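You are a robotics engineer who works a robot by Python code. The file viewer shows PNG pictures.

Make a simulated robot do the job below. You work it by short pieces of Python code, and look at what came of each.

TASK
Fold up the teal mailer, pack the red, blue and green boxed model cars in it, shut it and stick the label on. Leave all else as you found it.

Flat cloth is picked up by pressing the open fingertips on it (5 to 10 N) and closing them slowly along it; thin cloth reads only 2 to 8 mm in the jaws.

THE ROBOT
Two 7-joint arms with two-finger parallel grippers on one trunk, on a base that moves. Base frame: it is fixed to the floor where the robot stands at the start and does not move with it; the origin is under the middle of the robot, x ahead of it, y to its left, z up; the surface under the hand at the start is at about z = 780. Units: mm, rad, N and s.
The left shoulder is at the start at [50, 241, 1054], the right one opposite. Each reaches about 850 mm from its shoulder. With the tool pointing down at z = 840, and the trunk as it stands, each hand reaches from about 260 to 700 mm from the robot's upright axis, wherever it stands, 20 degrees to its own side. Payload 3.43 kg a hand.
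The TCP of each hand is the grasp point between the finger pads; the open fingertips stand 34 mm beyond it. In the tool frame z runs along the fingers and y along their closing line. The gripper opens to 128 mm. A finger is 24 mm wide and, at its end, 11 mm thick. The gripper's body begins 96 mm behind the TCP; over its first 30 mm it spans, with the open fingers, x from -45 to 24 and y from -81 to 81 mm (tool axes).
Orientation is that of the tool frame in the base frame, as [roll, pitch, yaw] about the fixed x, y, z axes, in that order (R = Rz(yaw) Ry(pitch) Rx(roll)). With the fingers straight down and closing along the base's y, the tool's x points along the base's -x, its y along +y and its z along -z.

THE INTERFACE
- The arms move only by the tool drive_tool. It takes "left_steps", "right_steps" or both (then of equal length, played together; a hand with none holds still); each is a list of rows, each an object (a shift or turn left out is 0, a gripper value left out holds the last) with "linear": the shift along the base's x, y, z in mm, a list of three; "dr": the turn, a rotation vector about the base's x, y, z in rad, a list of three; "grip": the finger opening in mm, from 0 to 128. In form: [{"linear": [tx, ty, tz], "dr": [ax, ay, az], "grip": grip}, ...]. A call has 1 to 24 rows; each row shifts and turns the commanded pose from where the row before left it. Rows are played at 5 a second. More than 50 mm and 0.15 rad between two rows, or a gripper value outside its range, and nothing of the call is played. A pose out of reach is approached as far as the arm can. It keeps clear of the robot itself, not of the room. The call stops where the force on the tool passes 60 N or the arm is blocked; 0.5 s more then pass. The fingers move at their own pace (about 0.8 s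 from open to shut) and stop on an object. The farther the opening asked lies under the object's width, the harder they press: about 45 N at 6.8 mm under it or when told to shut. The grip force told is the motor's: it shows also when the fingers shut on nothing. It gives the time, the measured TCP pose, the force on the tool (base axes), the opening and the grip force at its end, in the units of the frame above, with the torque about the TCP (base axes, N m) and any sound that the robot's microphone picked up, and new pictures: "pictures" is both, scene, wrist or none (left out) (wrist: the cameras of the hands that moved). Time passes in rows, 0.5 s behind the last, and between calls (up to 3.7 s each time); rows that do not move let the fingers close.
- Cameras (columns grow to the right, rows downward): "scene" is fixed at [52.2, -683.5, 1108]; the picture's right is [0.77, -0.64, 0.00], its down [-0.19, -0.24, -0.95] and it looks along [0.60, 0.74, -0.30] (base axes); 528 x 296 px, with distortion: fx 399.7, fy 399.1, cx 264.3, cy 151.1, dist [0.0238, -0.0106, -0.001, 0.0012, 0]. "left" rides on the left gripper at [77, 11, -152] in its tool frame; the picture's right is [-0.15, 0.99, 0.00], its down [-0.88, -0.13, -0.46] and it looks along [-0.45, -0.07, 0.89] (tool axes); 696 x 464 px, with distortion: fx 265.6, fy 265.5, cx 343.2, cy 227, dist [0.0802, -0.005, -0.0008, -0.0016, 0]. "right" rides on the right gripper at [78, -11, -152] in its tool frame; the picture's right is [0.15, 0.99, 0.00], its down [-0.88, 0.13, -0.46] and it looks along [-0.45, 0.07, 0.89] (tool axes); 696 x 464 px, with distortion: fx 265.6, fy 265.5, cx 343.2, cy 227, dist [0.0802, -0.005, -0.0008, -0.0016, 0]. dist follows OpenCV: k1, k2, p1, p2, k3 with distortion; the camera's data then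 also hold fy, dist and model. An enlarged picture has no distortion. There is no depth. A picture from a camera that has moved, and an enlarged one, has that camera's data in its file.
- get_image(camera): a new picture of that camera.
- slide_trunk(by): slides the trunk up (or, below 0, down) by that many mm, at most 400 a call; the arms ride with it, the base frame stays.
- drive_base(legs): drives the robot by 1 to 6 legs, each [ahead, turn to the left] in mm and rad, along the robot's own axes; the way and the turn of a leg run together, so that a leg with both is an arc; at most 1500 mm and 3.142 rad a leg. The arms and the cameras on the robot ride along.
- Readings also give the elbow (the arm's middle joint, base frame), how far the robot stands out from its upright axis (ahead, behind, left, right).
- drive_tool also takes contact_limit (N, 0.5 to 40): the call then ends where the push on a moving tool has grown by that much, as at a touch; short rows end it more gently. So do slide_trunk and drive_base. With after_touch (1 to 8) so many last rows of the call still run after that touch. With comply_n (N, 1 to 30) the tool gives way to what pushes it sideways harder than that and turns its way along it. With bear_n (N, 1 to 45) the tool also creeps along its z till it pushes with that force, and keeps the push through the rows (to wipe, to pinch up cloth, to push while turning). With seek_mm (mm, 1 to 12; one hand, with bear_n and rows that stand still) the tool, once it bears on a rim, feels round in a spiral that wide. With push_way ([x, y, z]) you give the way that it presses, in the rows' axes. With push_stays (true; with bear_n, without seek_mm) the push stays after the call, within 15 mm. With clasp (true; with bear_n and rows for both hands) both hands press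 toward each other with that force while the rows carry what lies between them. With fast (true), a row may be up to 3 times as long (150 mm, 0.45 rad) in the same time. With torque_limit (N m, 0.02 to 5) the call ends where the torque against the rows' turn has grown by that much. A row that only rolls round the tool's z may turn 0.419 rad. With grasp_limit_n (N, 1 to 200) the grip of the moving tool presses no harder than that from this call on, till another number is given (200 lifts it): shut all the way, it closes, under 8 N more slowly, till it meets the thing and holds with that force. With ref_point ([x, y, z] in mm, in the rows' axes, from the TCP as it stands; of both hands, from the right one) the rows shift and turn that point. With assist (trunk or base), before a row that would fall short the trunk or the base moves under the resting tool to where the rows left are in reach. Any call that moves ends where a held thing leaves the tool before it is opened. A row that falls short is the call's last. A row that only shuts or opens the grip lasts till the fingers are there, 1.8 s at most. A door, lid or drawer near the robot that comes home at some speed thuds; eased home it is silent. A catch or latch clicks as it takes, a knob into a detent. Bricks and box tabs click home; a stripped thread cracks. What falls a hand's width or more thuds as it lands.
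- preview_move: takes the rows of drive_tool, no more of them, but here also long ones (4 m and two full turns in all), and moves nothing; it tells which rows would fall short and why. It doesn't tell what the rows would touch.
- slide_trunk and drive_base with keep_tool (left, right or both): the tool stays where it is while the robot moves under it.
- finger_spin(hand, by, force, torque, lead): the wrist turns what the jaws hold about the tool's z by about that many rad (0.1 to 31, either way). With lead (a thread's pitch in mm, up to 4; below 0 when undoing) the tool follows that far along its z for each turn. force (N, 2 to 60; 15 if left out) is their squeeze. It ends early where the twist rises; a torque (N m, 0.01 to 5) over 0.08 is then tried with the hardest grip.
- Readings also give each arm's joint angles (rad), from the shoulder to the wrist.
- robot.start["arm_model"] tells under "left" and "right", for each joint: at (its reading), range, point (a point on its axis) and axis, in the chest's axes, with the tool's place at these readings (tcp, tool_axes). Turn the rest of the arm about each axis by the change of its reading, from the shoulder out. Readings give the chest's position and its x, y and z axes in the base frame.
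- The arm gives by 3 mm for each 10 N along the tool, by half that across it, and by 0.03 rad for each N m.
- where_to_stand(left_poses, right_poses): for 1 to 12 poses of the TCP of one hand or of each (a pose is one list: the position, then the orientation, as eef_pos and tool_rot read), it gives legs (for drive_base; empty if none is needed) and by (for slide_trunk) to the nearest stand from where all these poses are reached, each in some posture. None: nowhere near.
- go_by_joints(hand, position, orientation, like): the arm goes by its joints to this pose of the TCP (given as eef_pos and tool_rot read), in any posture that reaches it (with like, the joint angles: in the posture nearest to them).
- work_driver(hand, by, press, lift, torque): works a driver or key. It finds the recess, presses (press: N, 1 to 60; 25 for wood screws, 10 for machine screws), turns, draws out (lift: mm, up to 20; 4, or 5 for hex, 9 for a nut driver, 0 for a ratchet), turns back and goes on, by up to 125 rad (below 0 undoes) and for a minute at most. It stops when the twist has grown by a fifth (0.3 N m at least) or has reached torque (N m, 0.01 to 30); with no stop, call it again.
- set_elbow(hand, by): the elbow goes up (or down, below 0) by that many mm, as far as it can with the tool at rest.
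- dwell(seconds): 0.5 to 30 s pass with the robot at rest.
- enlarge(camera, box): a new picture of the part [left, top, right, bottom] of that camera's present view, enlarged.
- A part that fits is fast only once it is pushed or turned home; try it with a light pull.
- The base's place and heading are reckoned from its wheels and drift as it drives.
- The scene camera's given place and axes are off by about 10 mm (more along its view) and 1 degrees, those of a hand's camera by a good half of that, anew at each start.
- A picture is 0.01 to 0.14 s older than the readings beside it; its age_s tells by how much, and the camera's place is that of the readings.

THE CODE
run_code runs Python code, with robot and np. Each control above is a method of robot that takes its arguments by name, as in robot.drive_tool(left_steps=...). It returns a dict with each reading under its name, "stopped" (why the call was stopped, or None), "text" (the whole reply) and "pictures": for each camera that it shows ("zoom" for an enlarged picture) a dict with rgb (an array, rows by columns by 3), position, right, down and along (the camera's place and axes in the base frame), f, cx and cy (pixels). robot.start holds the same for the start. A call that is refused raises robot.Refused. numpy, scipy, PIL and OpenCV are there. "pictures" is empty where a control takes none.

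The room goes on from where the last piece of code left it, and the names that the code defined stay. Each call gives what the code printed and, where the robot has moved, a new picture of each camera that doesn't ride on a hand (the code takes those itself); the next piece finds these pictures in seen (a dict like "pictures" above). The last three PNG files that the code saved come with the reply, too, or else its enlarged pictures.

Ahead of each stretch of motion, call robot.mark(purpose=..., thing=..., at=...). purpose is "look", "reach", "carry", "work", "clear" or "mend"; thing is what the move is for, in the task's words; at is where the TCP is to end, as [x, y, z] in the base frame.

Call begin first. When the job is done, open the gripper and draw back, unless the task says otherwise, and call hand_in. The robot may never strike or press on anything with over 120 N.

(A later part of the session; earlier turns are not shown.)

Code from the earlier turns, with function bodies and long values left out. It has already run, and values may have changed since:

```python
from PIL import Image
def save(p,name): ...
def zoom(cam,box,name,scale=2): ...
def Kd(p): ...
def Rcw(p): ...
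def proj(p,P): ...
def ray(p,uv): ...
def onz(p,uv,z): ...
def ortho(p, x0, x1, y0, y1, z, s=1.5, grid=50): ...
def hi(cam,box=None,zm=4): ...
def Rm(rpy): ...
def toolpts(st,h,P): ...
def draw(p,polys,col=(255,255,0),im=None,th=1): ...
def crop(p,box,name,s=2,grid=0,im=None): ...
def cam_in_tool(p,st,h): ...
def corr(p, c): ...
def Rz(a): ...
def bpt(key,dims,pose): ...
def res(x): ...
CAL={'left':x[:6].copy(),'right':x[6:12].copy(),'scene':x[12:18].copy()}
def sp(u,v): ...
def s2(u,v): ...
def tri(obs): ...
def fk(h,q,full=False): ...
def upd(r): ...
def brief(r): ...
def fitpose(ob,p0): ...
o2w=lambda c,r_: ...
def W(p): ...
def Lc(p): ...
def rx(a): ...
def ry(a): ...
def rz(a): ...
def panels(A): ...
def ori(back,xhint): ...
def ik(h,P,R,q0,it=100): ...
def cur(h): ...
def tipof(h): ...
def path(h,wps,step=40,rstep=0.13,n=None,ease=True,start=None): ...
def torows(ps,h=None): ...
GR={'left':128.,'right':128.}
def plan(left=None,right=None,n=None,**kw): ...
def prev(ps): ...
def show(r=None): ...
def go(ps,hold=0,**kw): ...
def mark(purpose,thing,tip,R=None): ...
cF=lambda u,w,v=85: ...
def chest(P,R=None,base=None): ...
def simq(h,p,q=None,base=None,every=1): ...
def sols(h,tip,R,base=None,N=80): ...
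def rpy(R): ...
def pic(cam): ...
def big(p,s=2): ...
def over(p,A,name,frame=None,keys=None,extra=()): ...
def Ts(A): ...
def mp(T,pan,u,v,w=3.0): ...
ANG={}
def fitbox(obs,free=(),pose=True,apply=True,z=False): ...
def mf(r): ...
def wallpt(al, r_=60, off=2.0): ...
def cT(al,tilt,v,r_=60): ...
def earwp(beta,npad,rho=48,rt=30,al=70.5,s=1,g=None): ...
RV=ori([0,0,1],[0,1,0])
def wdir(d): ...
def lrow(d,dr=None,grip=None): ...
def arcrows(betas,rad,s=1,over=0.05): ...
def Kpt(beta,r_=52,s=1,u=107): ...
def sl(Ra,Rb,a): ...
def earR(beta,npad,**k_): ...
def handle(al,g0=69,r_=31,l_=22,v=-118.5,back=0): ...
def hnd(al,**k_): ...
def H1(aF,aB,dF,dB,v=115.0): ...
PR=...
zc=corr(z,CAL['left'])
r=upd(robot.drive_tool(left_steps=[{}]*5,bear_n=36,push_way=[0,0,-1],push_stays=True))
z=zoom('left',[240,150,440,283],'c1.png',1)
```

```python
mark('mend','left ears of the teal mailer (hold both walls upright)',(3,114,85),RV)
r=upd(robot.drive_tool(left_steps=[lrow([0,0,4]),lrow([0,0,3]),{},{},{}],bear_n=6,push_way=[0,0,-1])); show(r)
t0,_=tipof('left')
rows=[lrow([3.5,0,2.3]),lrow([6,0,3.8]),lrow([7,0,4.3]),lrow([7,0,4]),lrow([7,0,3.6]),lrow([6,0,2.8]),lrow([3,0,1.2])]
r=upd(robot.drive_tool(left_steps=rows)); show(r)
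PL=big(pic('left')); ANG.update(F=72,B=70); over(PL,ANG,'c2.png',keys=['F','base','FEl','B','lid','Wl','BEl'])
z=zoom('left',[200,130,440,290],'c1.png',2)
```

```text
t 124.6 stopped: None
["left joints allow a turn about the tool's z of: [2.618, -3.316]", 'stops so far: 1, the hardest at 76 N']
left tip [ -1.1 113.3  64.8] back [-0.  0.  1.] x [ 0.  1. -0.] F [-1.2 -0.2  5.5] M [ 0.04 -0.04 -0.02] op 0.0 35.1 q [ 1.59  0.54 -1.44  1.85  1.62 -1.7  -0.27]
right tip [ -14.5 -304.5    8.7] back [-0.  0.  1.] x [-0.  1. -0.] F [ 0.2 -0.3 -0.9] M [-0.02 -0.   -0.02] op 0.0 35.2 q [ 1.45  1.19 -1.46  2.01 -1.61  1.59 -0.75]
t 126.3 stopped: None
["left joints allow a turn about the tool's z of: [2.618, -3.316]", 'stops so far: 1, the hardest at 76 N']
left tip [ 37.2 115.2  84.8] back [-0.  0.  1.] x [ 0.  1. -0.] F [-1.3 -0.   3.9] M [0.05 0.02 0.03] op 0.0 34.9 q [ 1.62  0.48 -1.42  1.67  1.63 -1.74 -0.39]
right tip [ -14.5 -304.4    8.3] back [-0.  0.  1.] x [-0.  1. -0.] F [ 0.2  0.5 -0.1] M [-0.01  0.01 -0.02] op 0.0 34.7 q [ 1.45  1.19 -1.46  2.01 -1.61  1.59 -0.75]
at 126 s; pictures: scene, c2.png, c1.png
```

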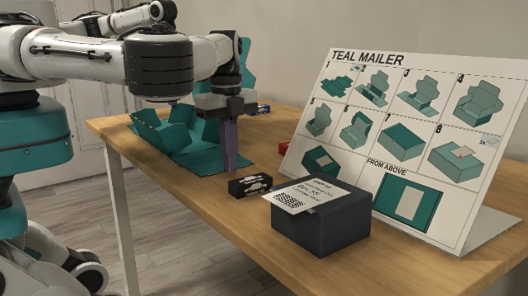

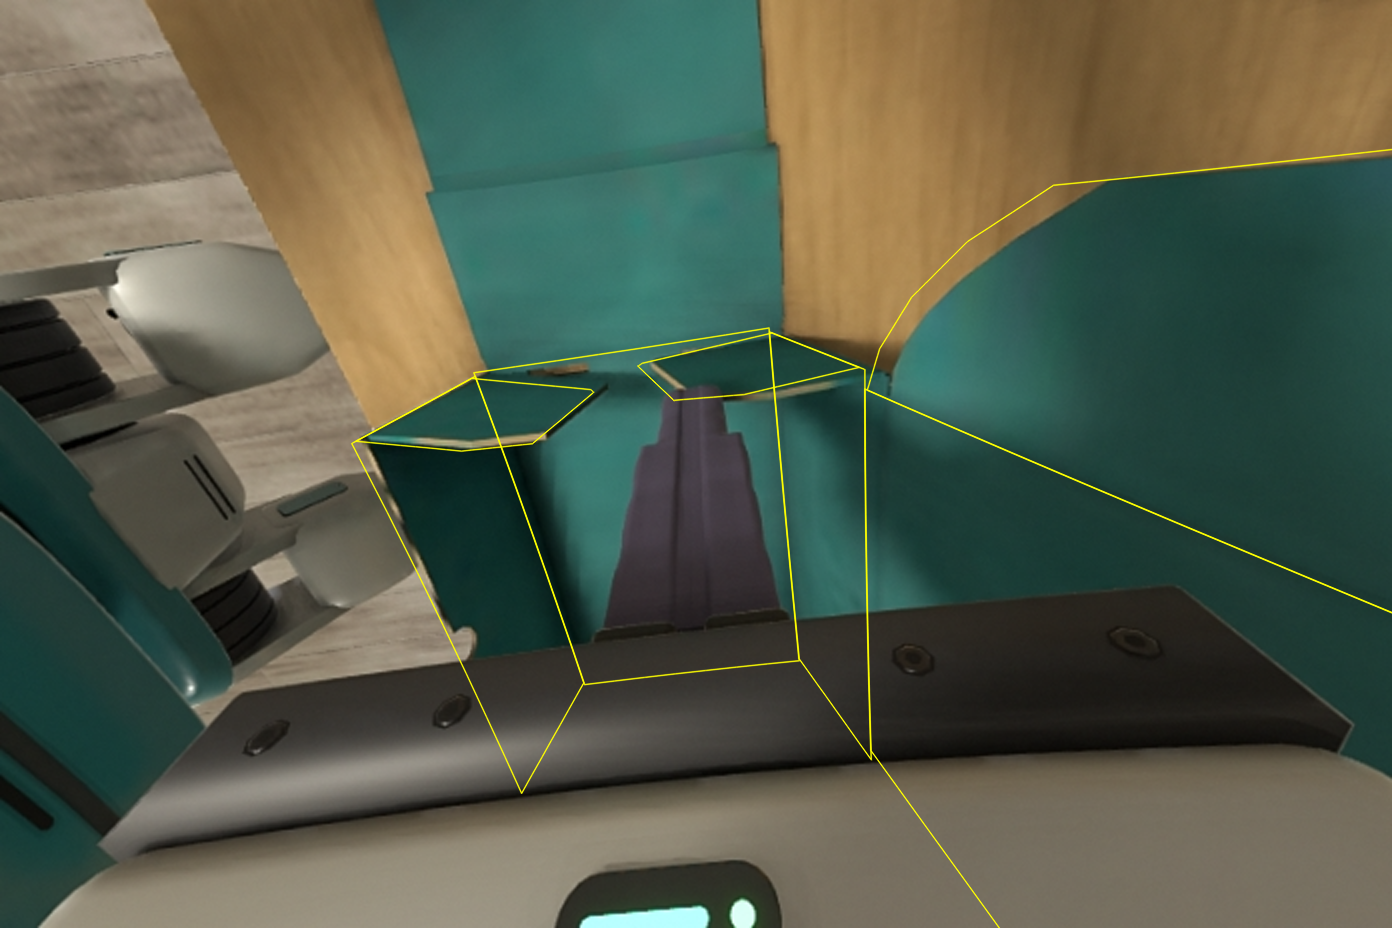

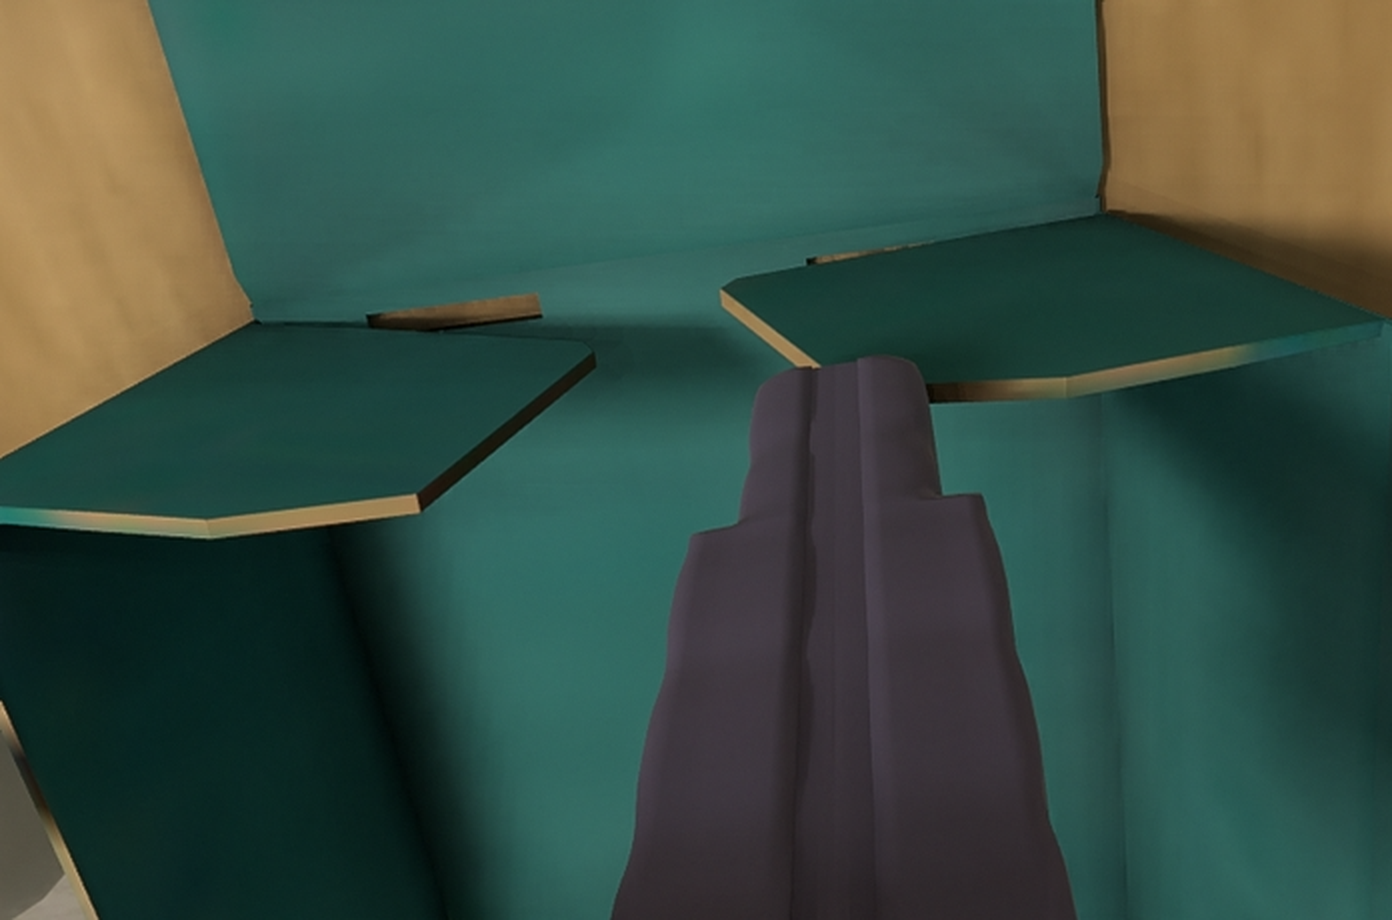

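```python
zc=big(corr(z,CAL['left']))
fitbox([(zc,('base',-56.4,116.6),(367,314)),(zc,('base',-24.8,116.6),(538,293)),(zc,('base',24.8,116.6),(807,259)),(zc,('base',78.5,119.7),(1105,211)),(zc,('base',-78.5,119.7),(254,321)),
 (zc,('FEl',-150,166,1.5),(210,528)),(zc,('FEl',-138,190,1.5),(418,503)),(zc,('FEl',-84,190,1.5),(595,360)),(zc,('BEl',150,166,1.5),(1068,387)),(zc,('BEl',84,190,1.5),(721,298)),
 (PL,('Sl',-78,200.6),(427,192)),(PL,('Sl',78,200.6),(777,146))],free=['F','B','FEl','BEl'])
T=Ts(ANG); show()
for n_,a in (('FEl',(-138,190)),('FEl',(-150,166)),('BEl',(138,190)),('BEl',(150,166))): print(n_,mp(T,n_,*a,1.5).round(1))
```

```text
shift [ 3.7 -1.   0. ] dyaw deg -1.79 {'F': np.float64(71.2), 'B': np.float64(68.2), 'FEl': np.float64(94.7), 'BEl': np.float64(87.5)} res mm [0.1 0.2 0.3 0.8 1.6 0.8 0.4 0.8 0.3 1.7 1.2 0.4]
left tip [ 29.9 117.2  84.8] back [-0.  0.  1.] x [-0.03  1.   -0.  ] F [-1.3 -0.1  3.9] M [0.05 0.03 0.03] op 0.0 34.9 q [ 1.62  0.48 -1.42  1.67  1.63 -1.74 -0.39]
right tip [  -8.7 -303.8    8.3] back [-0.  0.  1.] x [-0.03  1.   -0.  ] F [ 0.1  0.5 -0.1] M [-0.01  0.01 -0.02] op 0.0 34.7 q [ 1.45  1.19 -1.46  2.01 -1.61  1.59 -0.75]
FEl [-29.4 112.1  81.4]
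FEl [-55.9 114.1  85.1]
BEl [ 33.5 121.1  83.9]
BEl [ 60.2 120.1  86.2]
at 126 s; pictures: none, as the robot has not moved
```

```python
gs=[12,24,36,48,58,65,65]; du=[0,-6,-6,-6,-6,-5,-3.5]
r=upd(robot.drive_tool(left_steps=[lrow([d,0,0.1],grip=g) for d,g in zip(du,gs)]+[{}])); GR['left']=65; show(r)
z=zoom('left',[200,130,440,290],'c1.png',2)
z2=zoom('scene',[110,90,260,174],'c2.png',2)
```

```text
t 128.9 stopped: None
["left joints allow a turn about the tool's z of: [2.618, -3.316]", 'stops so far: 1, the hardest at 76 N']
left tip [  0.6 115.6  87.1] back [-0.    0.01  1.  ] x [-0.03  1.   -0.01] F [2.4 0.6 4.5] M [ 0.03  0.09 -0.07] op 65.4 0.0 q [ 1.61  0.53 -1.4   1.81  1.65 -1.74 -0.3 ]
right tip [  -8.5 -303.8    8.2] back [-0.  0.  1.] x [-0.03  1.   -0.  ] F [-0.6 -1.1 -1.2] M [-0.03 -0.01  0.03] op 0.0 34.7 q [ 1.45  1.19 -1.46  2.01 -1.61  1.59 -0.75]
at 129 s; pictures: scene, c1.png, c2.png
```

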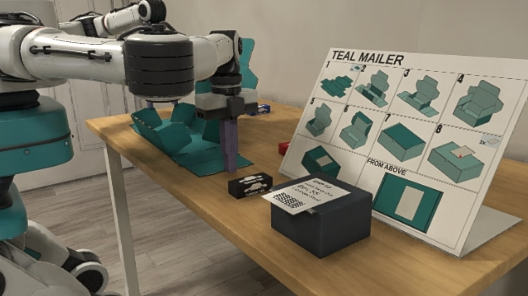

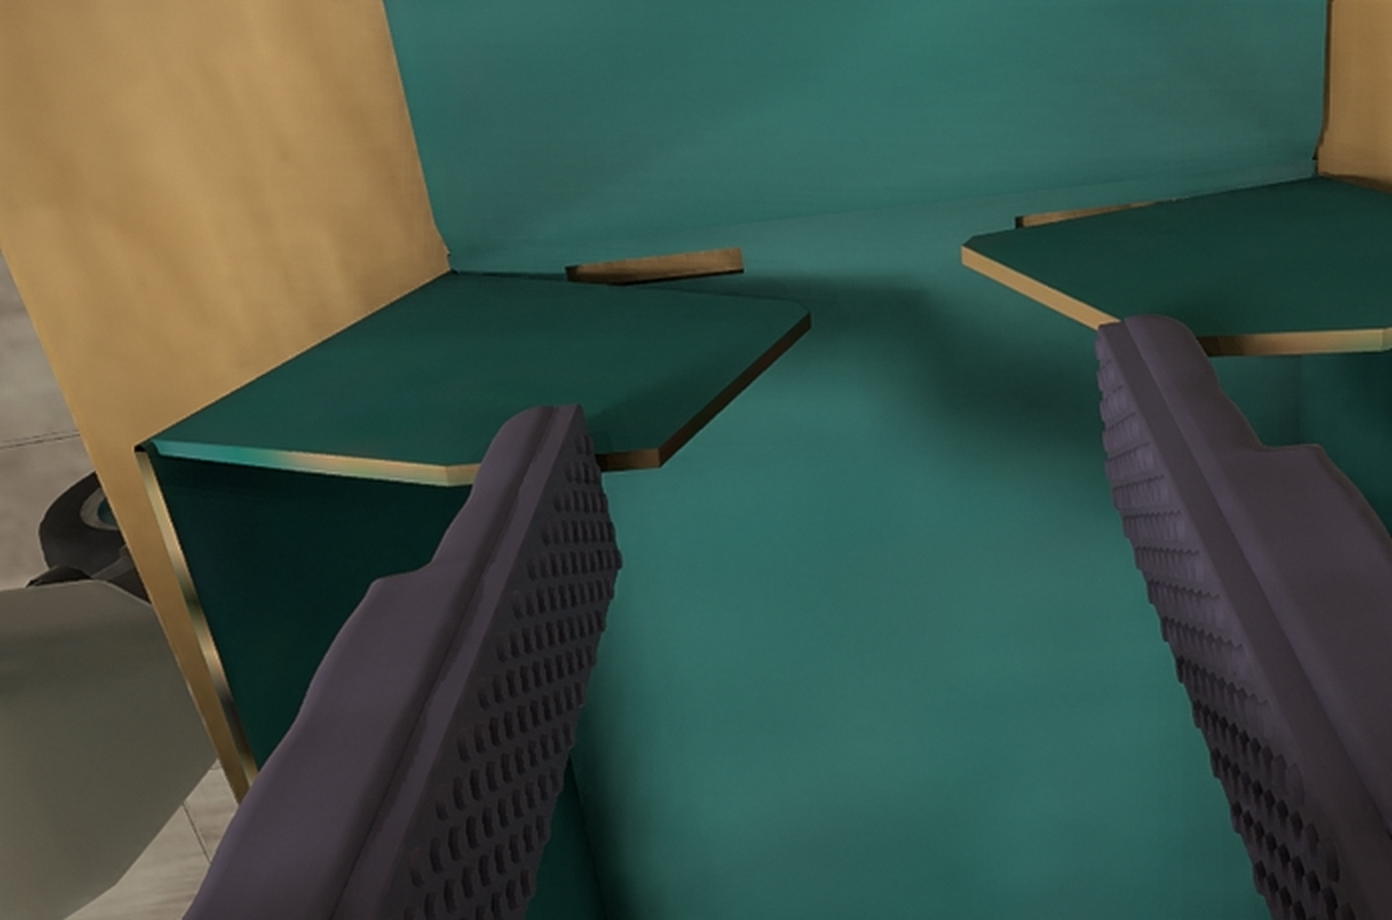

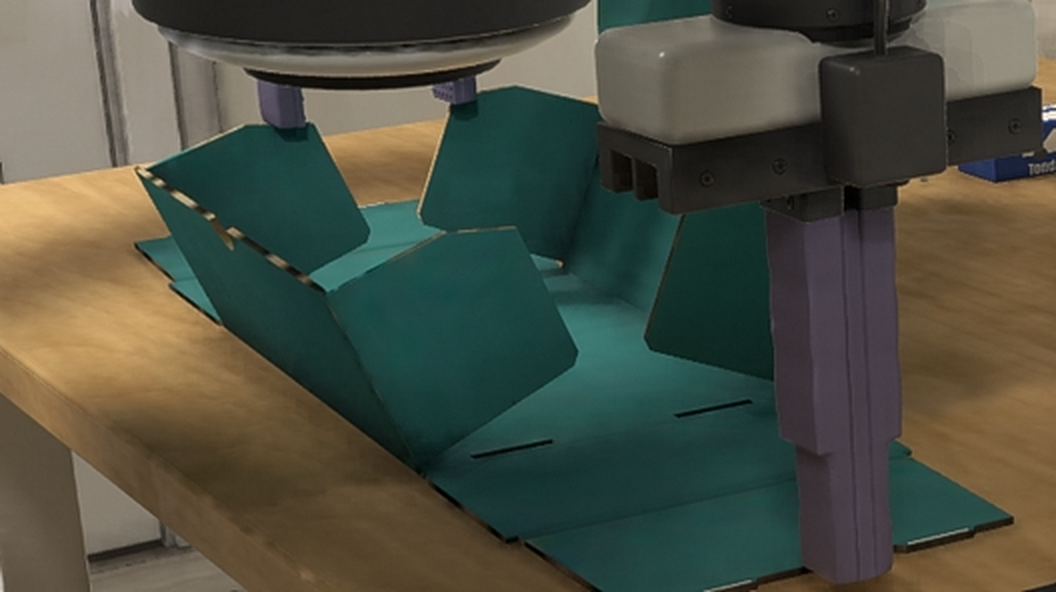

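```python
mark('work','left ears of the teal mailer (hold both walls upright)',(0,116,67),RV)
r=upd(robot.drive_tool(left_steps=[lrow([-0.3,0.5,-1],grip=60),lrow([-0.4,0.5,-1.5],grip=56),lrow([-0.3,0,-1.5]),lrow([0,0,-1.5]),lrow([0,0,-1.5]),{},{}])); GR['left']=56; show(r); mf(r)
z=zoom('left',[240,150,440,283],'c1.png',1)
```

```text
t 130.4 stopped: None
["left joints allow a turn about the tool's z of: [2.618, -3.316]", 'stops so far: 1, the hardest at 76 N']
left tip [ -0.9 118.1  84.3] back [-0.    0.01  1.  ] x [-0.03  1.   -0.01] F [ 1.3  0.2 16.9] M [ 0.09  0.05 -0.02] op 55.8 0.1 q [ 1.61  0.53 -1.4   1.81  1.64 -1.74 -0.3 ]
right tip [  -8.4 -303.5    8.8] back [-0.  0.  1.] x [-0.03  1.   -0.  ] F [-0.2 -0.8 -0.1] M [-0.03 -0.02  0.01] op 0.0 34.6 q [ 1.45  1.19 -1.46  2.01 -1.61  1.59 -0.75]
{'left': array([ 1.39, -0.28, 16.98]), 'right': array([-0.18, -0.17,  0.34])}
at 130 s; pictures: scene, c1.png
```

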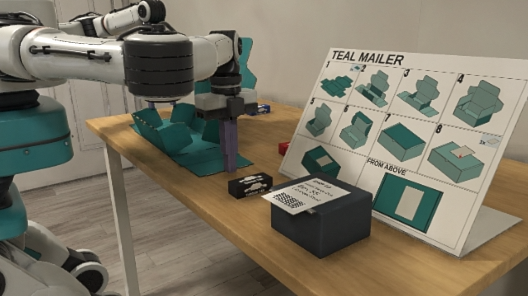

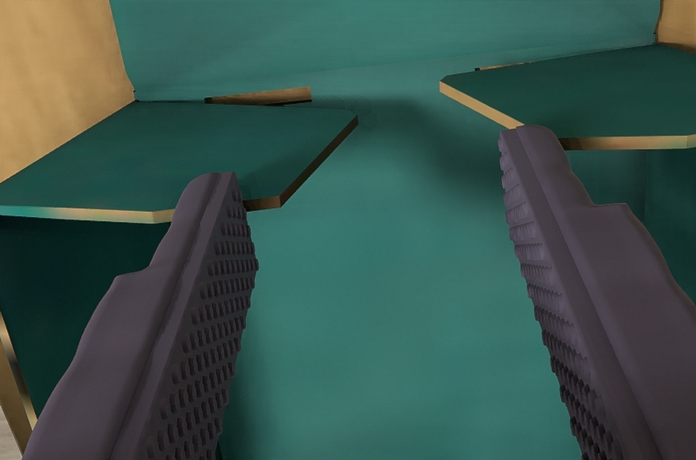

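```python
RB=ry(-7)@RV
mark('mend','back right ear of the teal mailer',(33,-118,85),RB)
r=go(plan(right=[((-2,-280,62),RV,0),((15,-200,104),ry(-4)@RV,0),((33,-119,99),RB,0)],step=35))
PR=big(pic('right')); ANG.update(F=72,B=72); over(PR,ANG,'c2.png',keys=['F','base','FEr','B','lid','Wr','BEr'])
Image.fromarray(PR['rgb']).save('c1.png')
```

```text
t 132.5 stopped: None
["right joints allow a turn about the tool's z of: [3.316, -2.618]", 'stops so far: 1, the hardest at 76 N']
left tip [ -0.8 118.   84.3] back [-0.    0.01  1.  ] x [-0.03  1.   -0.01] F [ 2.1  1.1 16.8] M [0.08 0.13 0.  ] op 55.7 0.0 q [ 1.6   0.54 -1.41  1.82  1.64 -1.73 -0.3 ]
right tip [  35.6 -117.3  100.9] back [-0.12  0.    0.99] x [ 0.  1. -0.] F [-1.  -1.5  0.3] M [-0.01  0.01  0.02] op 0.0 34.6 q [ 1.61  0.62 -1.38  1.87 -1.59  1.74 -0.29]
at 132 s; pictures: scene, c2.png, c1.png
```

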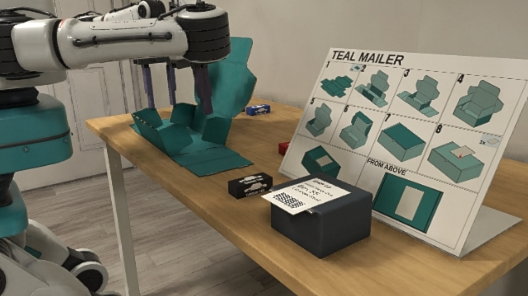

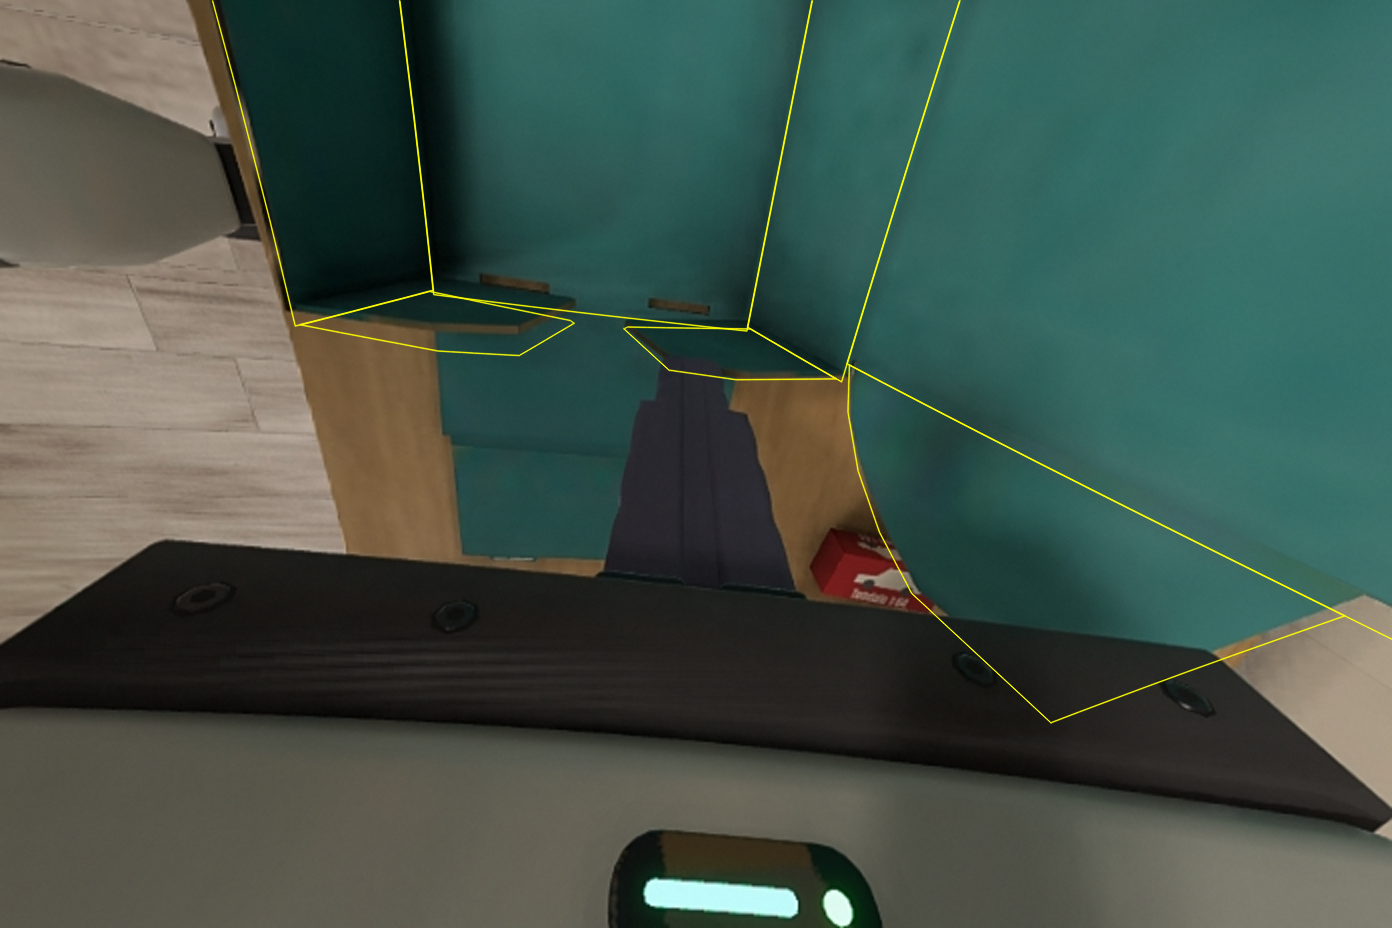

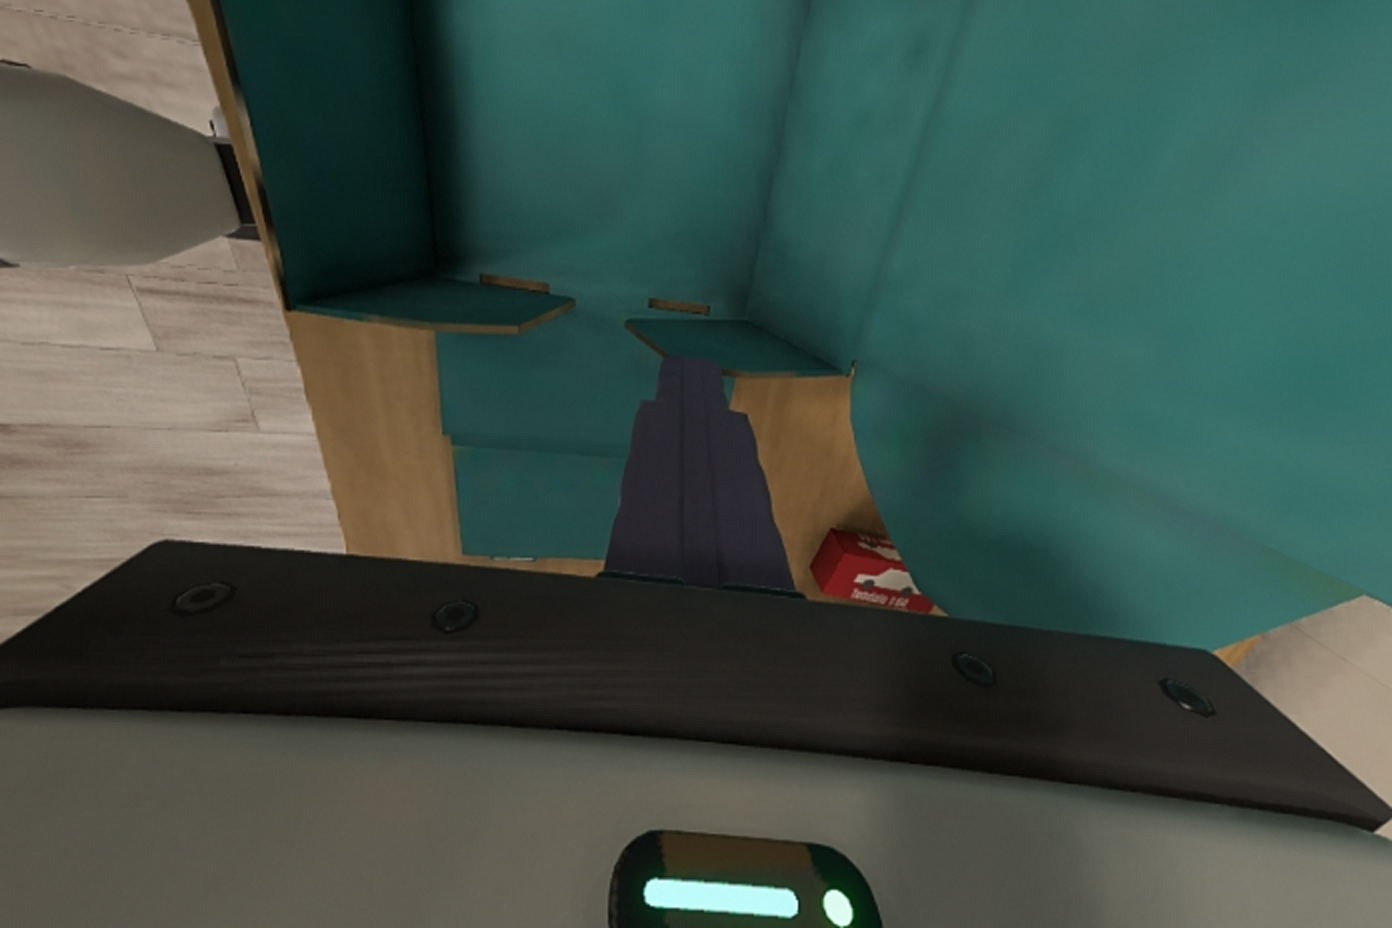

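```python
zl=corr(z,CAL['left'])
fitbox([(PR,('base',-56.4,-114.3),(481,279)),(PR,('base',-24.8,-114.3),(549,288)),(PR,('base',24.8,-114.3),(649,303)),(PR,('base',56.4,-114.3),(710,311)),(PR,('Sr',-78,-200.6),(443,436)),(PR,('Ir',-71,-283.5),(461,555)),
 (PR,('FEr',-138,-190,1.5),(520,330)),(PR,('FEr',-150,-166,1.5),(435,328)),(PR,('BEr',150,-166,1.5),(742,375)),(PR,('BEr',84,-190,1.5),(626,324)),
 (zl,('base',-56.4,116.6),(205,97)),(zl,('base',-24.8,116.6),(311,87)),(zl,('base',24.8,116.6),(475,67)),(zl,('FEl',-138,190,1.5),(280,203)),(zl,('FEl',-150,166,1.5),(155,217)),(zl,('BEl',150,166,1.5),(678,142)),(zl,('BEl',84,190,1.5),(440,87))],free=['F','B','FEr','BEr','FEl','BEl'])
def cB(al,d=15,s=-1):
    T=Ts(dict(ANG,B=al)); p=mp(T,'BEr' if s<0 else 'BEl',138+12/26.8*d,s*(190-24/26.8*d),1.5); return p
tb=lambda al:cB(al)+[-9.6,0,-1.2]
print(tb(ANG['B']),tb(91)); show()
r=go(plan(right=[(tb(ANG['B'])+[0,0,5],RB,0),(tb(ANG['B'])+[0,0,-4],RB,0)],n=7,ease=False),contact_limit=3)
```

```text
shift [3.  3.2 0. ] dyaw deg -1.37 {'F': np.float64(72.0), 'B': np.float64(70.0), 'FEr': np.float64(94.3), 'BEr': np.float64(90.0), 'FEl': np.float64(95.0), 'BEl': np.float64(88.3)} res mm [0.2 0.9 0.7 1.  0.6 0.5 0.6 0.2 1.  0.3 1.2 1.4 0.4 0.3 0.7 1.3 0.1]
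[  36.148 -117.991   83.01 ] [   8.677 -117.991   65.984]
left tip [ -6.6 114.8  84.3] back [-0.    0.01  1.  ] x [-0.05  1.   -0.01] F [ 2.1  1.1 16.8] M [0.08 0.13 0.  ] op 55.7 0.0 q [ 1.6   0.54 -1.41  1.82  1.64 -1.73 -0.3 ]
right tip [  35.5 -119.7  100.9] back [-0.12 -0.    0.99] x [-0.02  1.   -0.  ] F [-1.  -1.6  0.3] M [-0.01  0.01  0.02] op 0.0 34.6 q [ 1.61  0.62 -1.38  1.87 -1.59  1.74 -0.29]
t 134.3 stopped: stopped in row 7 (right hand): the force on the tool changed by as much as was asked; the commanded pose now lies on the row's line, as far along as the tool got
["right joints allow a turn about the tool's z of: [3.316, -2.618]", 'stops so far: 1, the hardest at 76 N', "stopped in row 7 (right hand): the force on the tool changed by as much as was asked; the commanded pose now lies on the row's line, as far along as the tool got"]
left tip [ -6.4 114.2  85.5] back [-0.    0.01  1.  ] x [-0.06  1.   -0.01] F [-0.4 -0.3  3.6] M [ 0.02  0.02 -0.05] op 56.2 0.1 q [ 1.6   0.54 -1.41  1.82  1.64 -1.73 -0.3 ]
right tip [  35.9 -118.2   85.9] back [-0.12 -0.    0.99] x [-0.  1. -0.] F [-0.  -0.6  0.7] M [ 0.   -0.02  0.02] op 0.0 35.2 q [ 1.58  0.62 -1.39  1.88 -1.62  1.71 -0.26]
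at 134 s; pictures: scene
```

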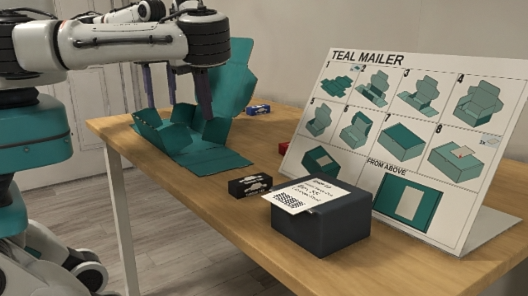

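```python
r=go(plan(right=[(tb(a)+[0,0,dz],RB,0) for a,dz in((71,1),(76,0),(82,0),(87,0),(91,0))],n=7,ease=False),hold=2); mf(r)
r=upd(robot.drive_tool(right_steps=[{}]*3,bear_n=18,push_way=[0,0,-1],push_stays=True)); show(r)
z=zoom('left',[240,150,440,283],'c1.png',1); zl=corr(z,CAL['left'])
z2=zoom('scene',[110,90,260,174],'c2.png',2)
```

```text
t 136.2 stopped: None
["right joints allow a turn about the tool's z of: [3.142, -2.793]", 'stops so far: 1, the hardest at 76 N']
left tip [ -6.6 113.8  85.4] back [-0.    0.01  1.  ] x [-0.05  1.   -0.01] F [0.9 0.3 2. ] M [-0.    0.07 -0.04] op 56.2 0.1 q [ 1.6   0.54 -1.41  1.82  1.64 -1.73 -0.3 ]
right tip [   8.4 -118.    66.6] back [-0.12 -0.    0.99] x [-0.  1. -0.] F [-3.  -0.2  6.3] M [-0.01 -0.03 -0.02] op 0.0 35.2 q [ 1.55  0.65 -1.41  2.   -1.65  1.69 -0.18]
{'left': array([1.13, 0.85, 2.92]), 'right': array([-3.1 , -0.02,  6.15])}
t 137.1 stopped: None
["right joints allow a turn about the tool's z of: [3.142, -2.793]", 'stops so far: 1, the hardest at 76 N']
left tip [ -7.3 113.9  84.8] back [-0.01  0.01  1.  ] x [-0.06  1.   -0.01] F [ 1.5 -0.6  2.2] M [-0.02  0.03 -0.02] op 56.2 0.1 q [ 1.6   0.54 -1.41  1.82  1.64 -1.73 -0.3 ]
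right tip [   9.4 -117.6   63.5] back [-0.13 -0.01  0.99] x [-0.01  1.    0.  ] F [-2.5  1.2 15.4] M [ 0.02 -0.13  0.04] op 0.0 35.2 q [ 1.54  0.66 -1.41  2.   -1.66  1.68 -0.18]
at 137 s; pictures: scene, c1.png, c2.png
```

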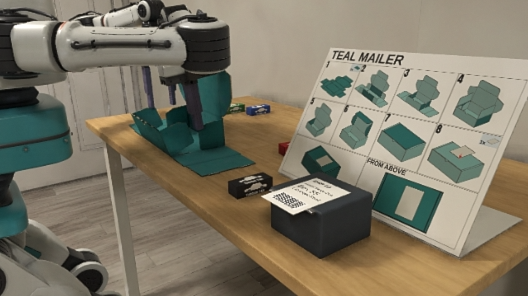

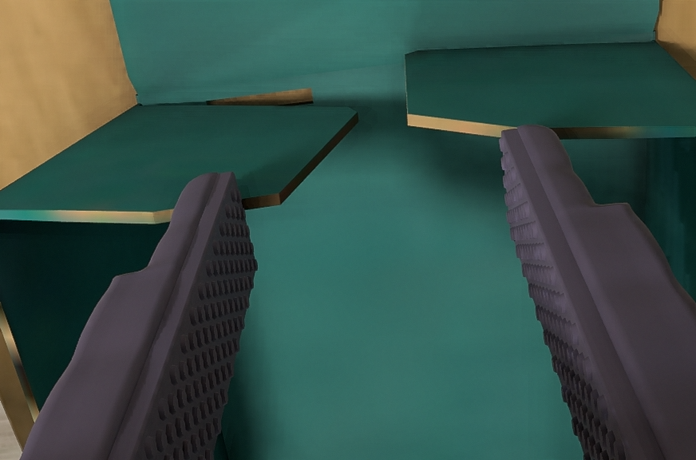

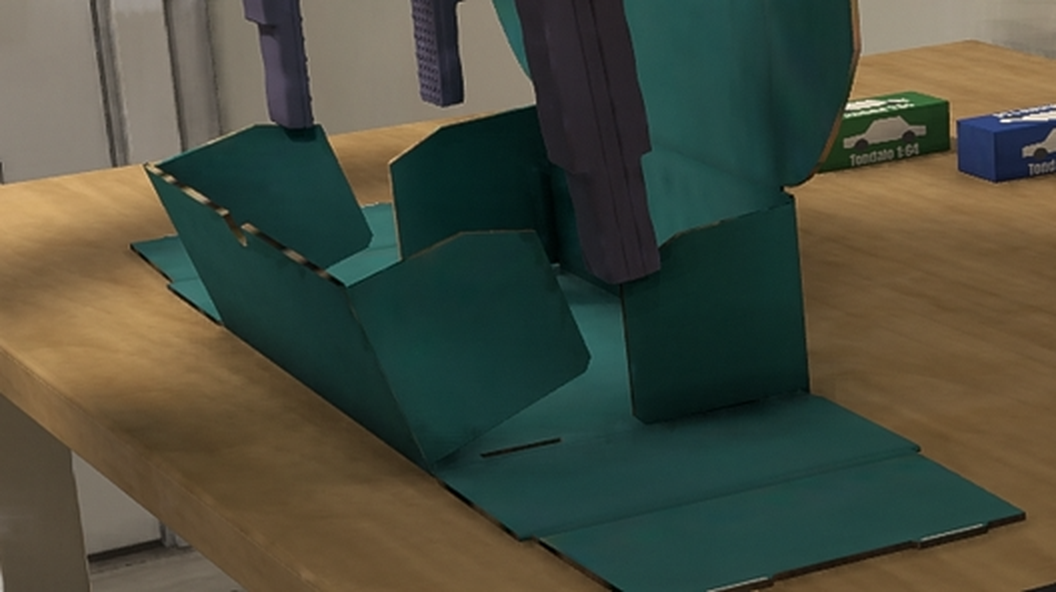

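```python
LT=ry(-2.5)@RV; Rn=tipof('left')[1]
wl=[((-4.3,115.3,81.2),sl(Rn,LT,0.35),46),((-2,116,77),sl(Rn,LT,0.7),37),((-0.7,116.5,72.3),LT,27),((0.3,116.5,67.8),LT,20)]
mark('work','left ears of the teal mailer (hold both walls upright)',wl[-1][0],LT)
r=go(plan(left=wl,n=8,ease=False),hold=2); mf(r)
z=zoom('left',[240,150,440,283],'c1.png',1); zl=corr(z,CAL['left'])
z2=zoom('scene',[110,90,260,174],'c2.png',2)
```

```text
t 139.1 stopped: None
["left joints allow a turn about the tool's z of: [2.618, -3.316]", 'stops so far: 1, the hardest at 76 N']
left tip [  2.5 117.7  72.1] back [-0.05 -0.    1.  ] x [-0.  1.  0.] F [2.4 1.1 8.1] M [0.07 0.07 0.01] op 20.1 0.0 q [ 1.58  0.55 -1.43  1.83  1.57 -1.7  -0.35]
right tip [   7.7 -117.3   63.1] back [-0.14 -0.01  0.99] x [-0.01  1.    0.01] F [-2.4 -0.2 16.4] M [ 0.03 -0.2  -0.03] op 0.0 34.4 q [ 1.54  0.66 -1.41  2.01 -1.67  1.68 -0.18]
{'left': array([ 2.21, -0.12,  8.77]), 'right': array([-2.98,  0.34, 17.11])}
at 139 s; pictures: scene, c1.png, c2.png
```

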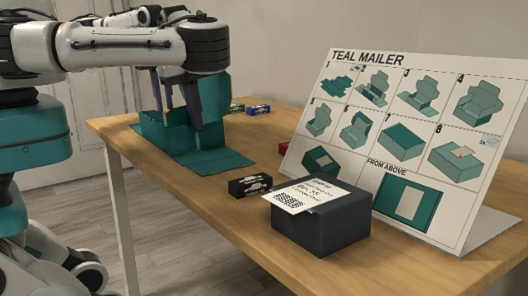

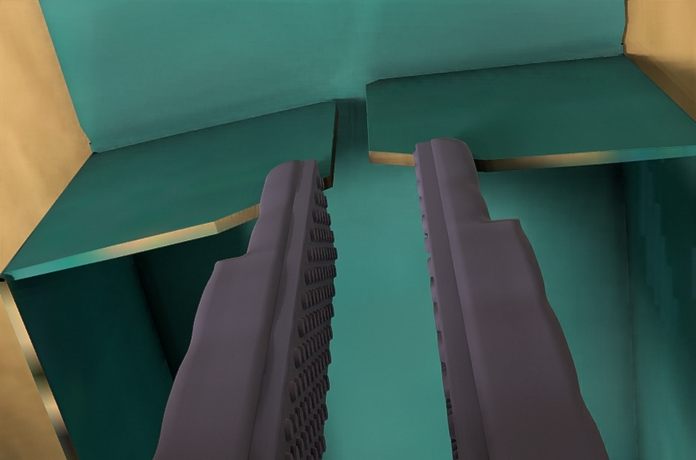

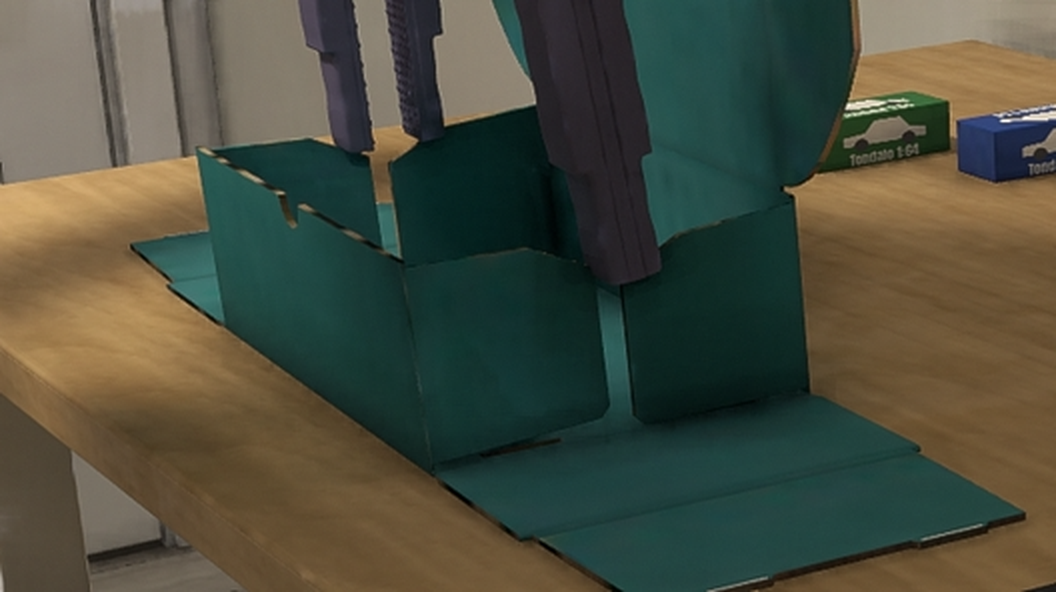

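```python
r=upd(robot.drive_tool(left_steps=[lrow([0,0,-1.5],grip=16),lrow([0,0,-2],grip=13),lrow([0,0,-2]),lrow([0,0,-1.5]),{},{}])); GR['left']=13; show(r); mf(r)
r=upd(robot.drive_tool(left_steps=[{}]*4,bear_n=36,push_way=[0,0,-1],push_stays=True)); show(r)
z=zoom('left',[240,150,440,283],'c1.png',1); zl=corr(z,CAL['left'])
z2=zoom('scene',[110,90,260,174],'c2.png',2)
```

```text
t 140.4 stopped: None
["left joints allow a turn about the tool's z of: [2.618, -3.316]", 'stops so far: 1, the hardest at 76 N']
left tip [  0.5 116.9  69.2] back [-0.04  0.    1.  ] x [0. 1. 0.] F [-1.1 -0.4 17.8] M [0.05 0.3  0.02] op 13.0 0.0 q [ 1.57  0.55 -1.43  1.83  1.57 -1.7  -0.35]
right tip [   7.7 -117.5   62.2] back [-0.14 -0.01  0.99] x [-0.01  1.    0.01] F [-2.7  0.3 19.4] M [ 0.03 -0.3  -0.02] op 0.0 35.2 q [ 1.54  0.66 -1.41  2.01 -1.68  1.68 -0.17]
{'left': array([-0.69,  0.37, 16.76]), 'right': array([-2.7 ,  0.13, 18.82])}
t 141.4 stopped: None
["left joints allow a turn about the tool's z of: [2.618, -3.316]", 'stops so far: 1, the hardest at 76 N']
left tip [  0.7 116.2  68.6] back [-0.05 -0.    1.  ] x [-0.  1.  0.] F [-1.8  2.  36.6] M [ 0.2   0.32 -0.01] op 13.0 0.1 q [ 1.57  0.55 -1.43  1.84  1.56 -1.69 -0.35]
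right tip [   7.8 -117.3   62.1] back [-0.15 -0.01  0.99] x [-0.    1.    0.01] F [-0.7  1.8 16.9] M [ 0.03 -0.41 -0.02] op 0.0 34.3 q [ 1.53  0.66 -1.42  2.01 -1.68  1.68 -0.17]
at 141 s; pictures: scene, c1.png, c2.png
```

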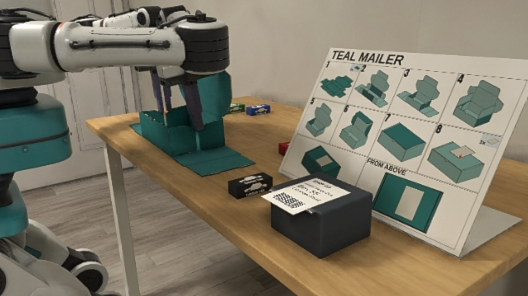

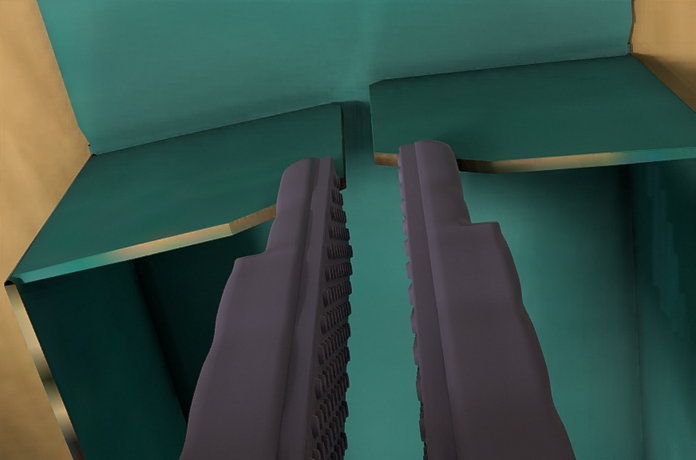

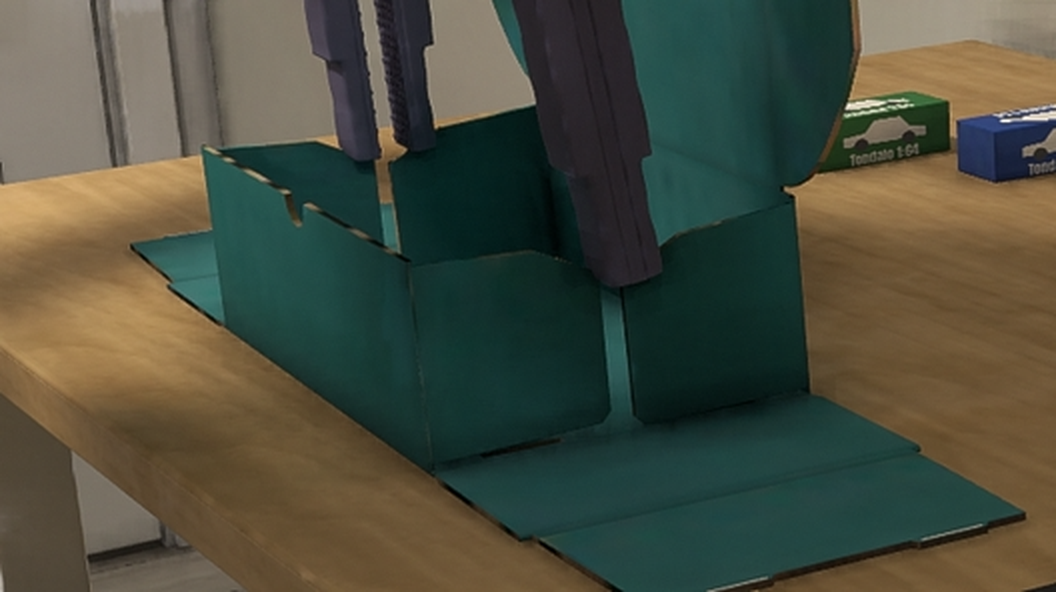

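```python
mark('reach','right side flap of the teal mailer',(-10,-304,0),RV)
r=go(plan(right=[((2,-128,100),RB,0),((-5,-175,112),ry(-4)@RV,0)],step=30))
PR=big(pic('right')); ANG.update(F=90,B=91); over(PR,ANG,'c2.png',keys=['F','base','FEr','B','lid','Wr','BEr','Sr','Ir'])
Image.fromarray(PR['rgb']).save('c1.png')
z=zoom('left',[240,150,440,283],'c3.png',1); zl=corr(z,CAL['left'])
```

```text
t 143.4 stopped: None
["right joints allow a turn about the tool's z of: [3.316, -2.618]", 'stops so far: 1, the hardest at 76 N']
left tip [  4.8 113.   65.5] back [-0.07  0.    1.  ] x [-0.  1. -0.] F [-1.8 -2.  34.6] M [ 0.17 -0.19  0.02] op 10.2 0.1 q [ 1.56  0.55 -1.43  1.85  1.54 -1.68 -0.34]
right tip [  -4.7 -178.6  103.5] back [-0.05  0.01  1.  ] x [-0.    1.   -0.01] F [ 0.   0.4 -0.9] M [-0.02 -0.01  0.  ] op 0.0 34.7 q [ 1.59  0.81 -1.33  2.   -1.5   1.79 -0.31]
at 143 s; pictures: scene, c2.png, c1.png, c3.png
```

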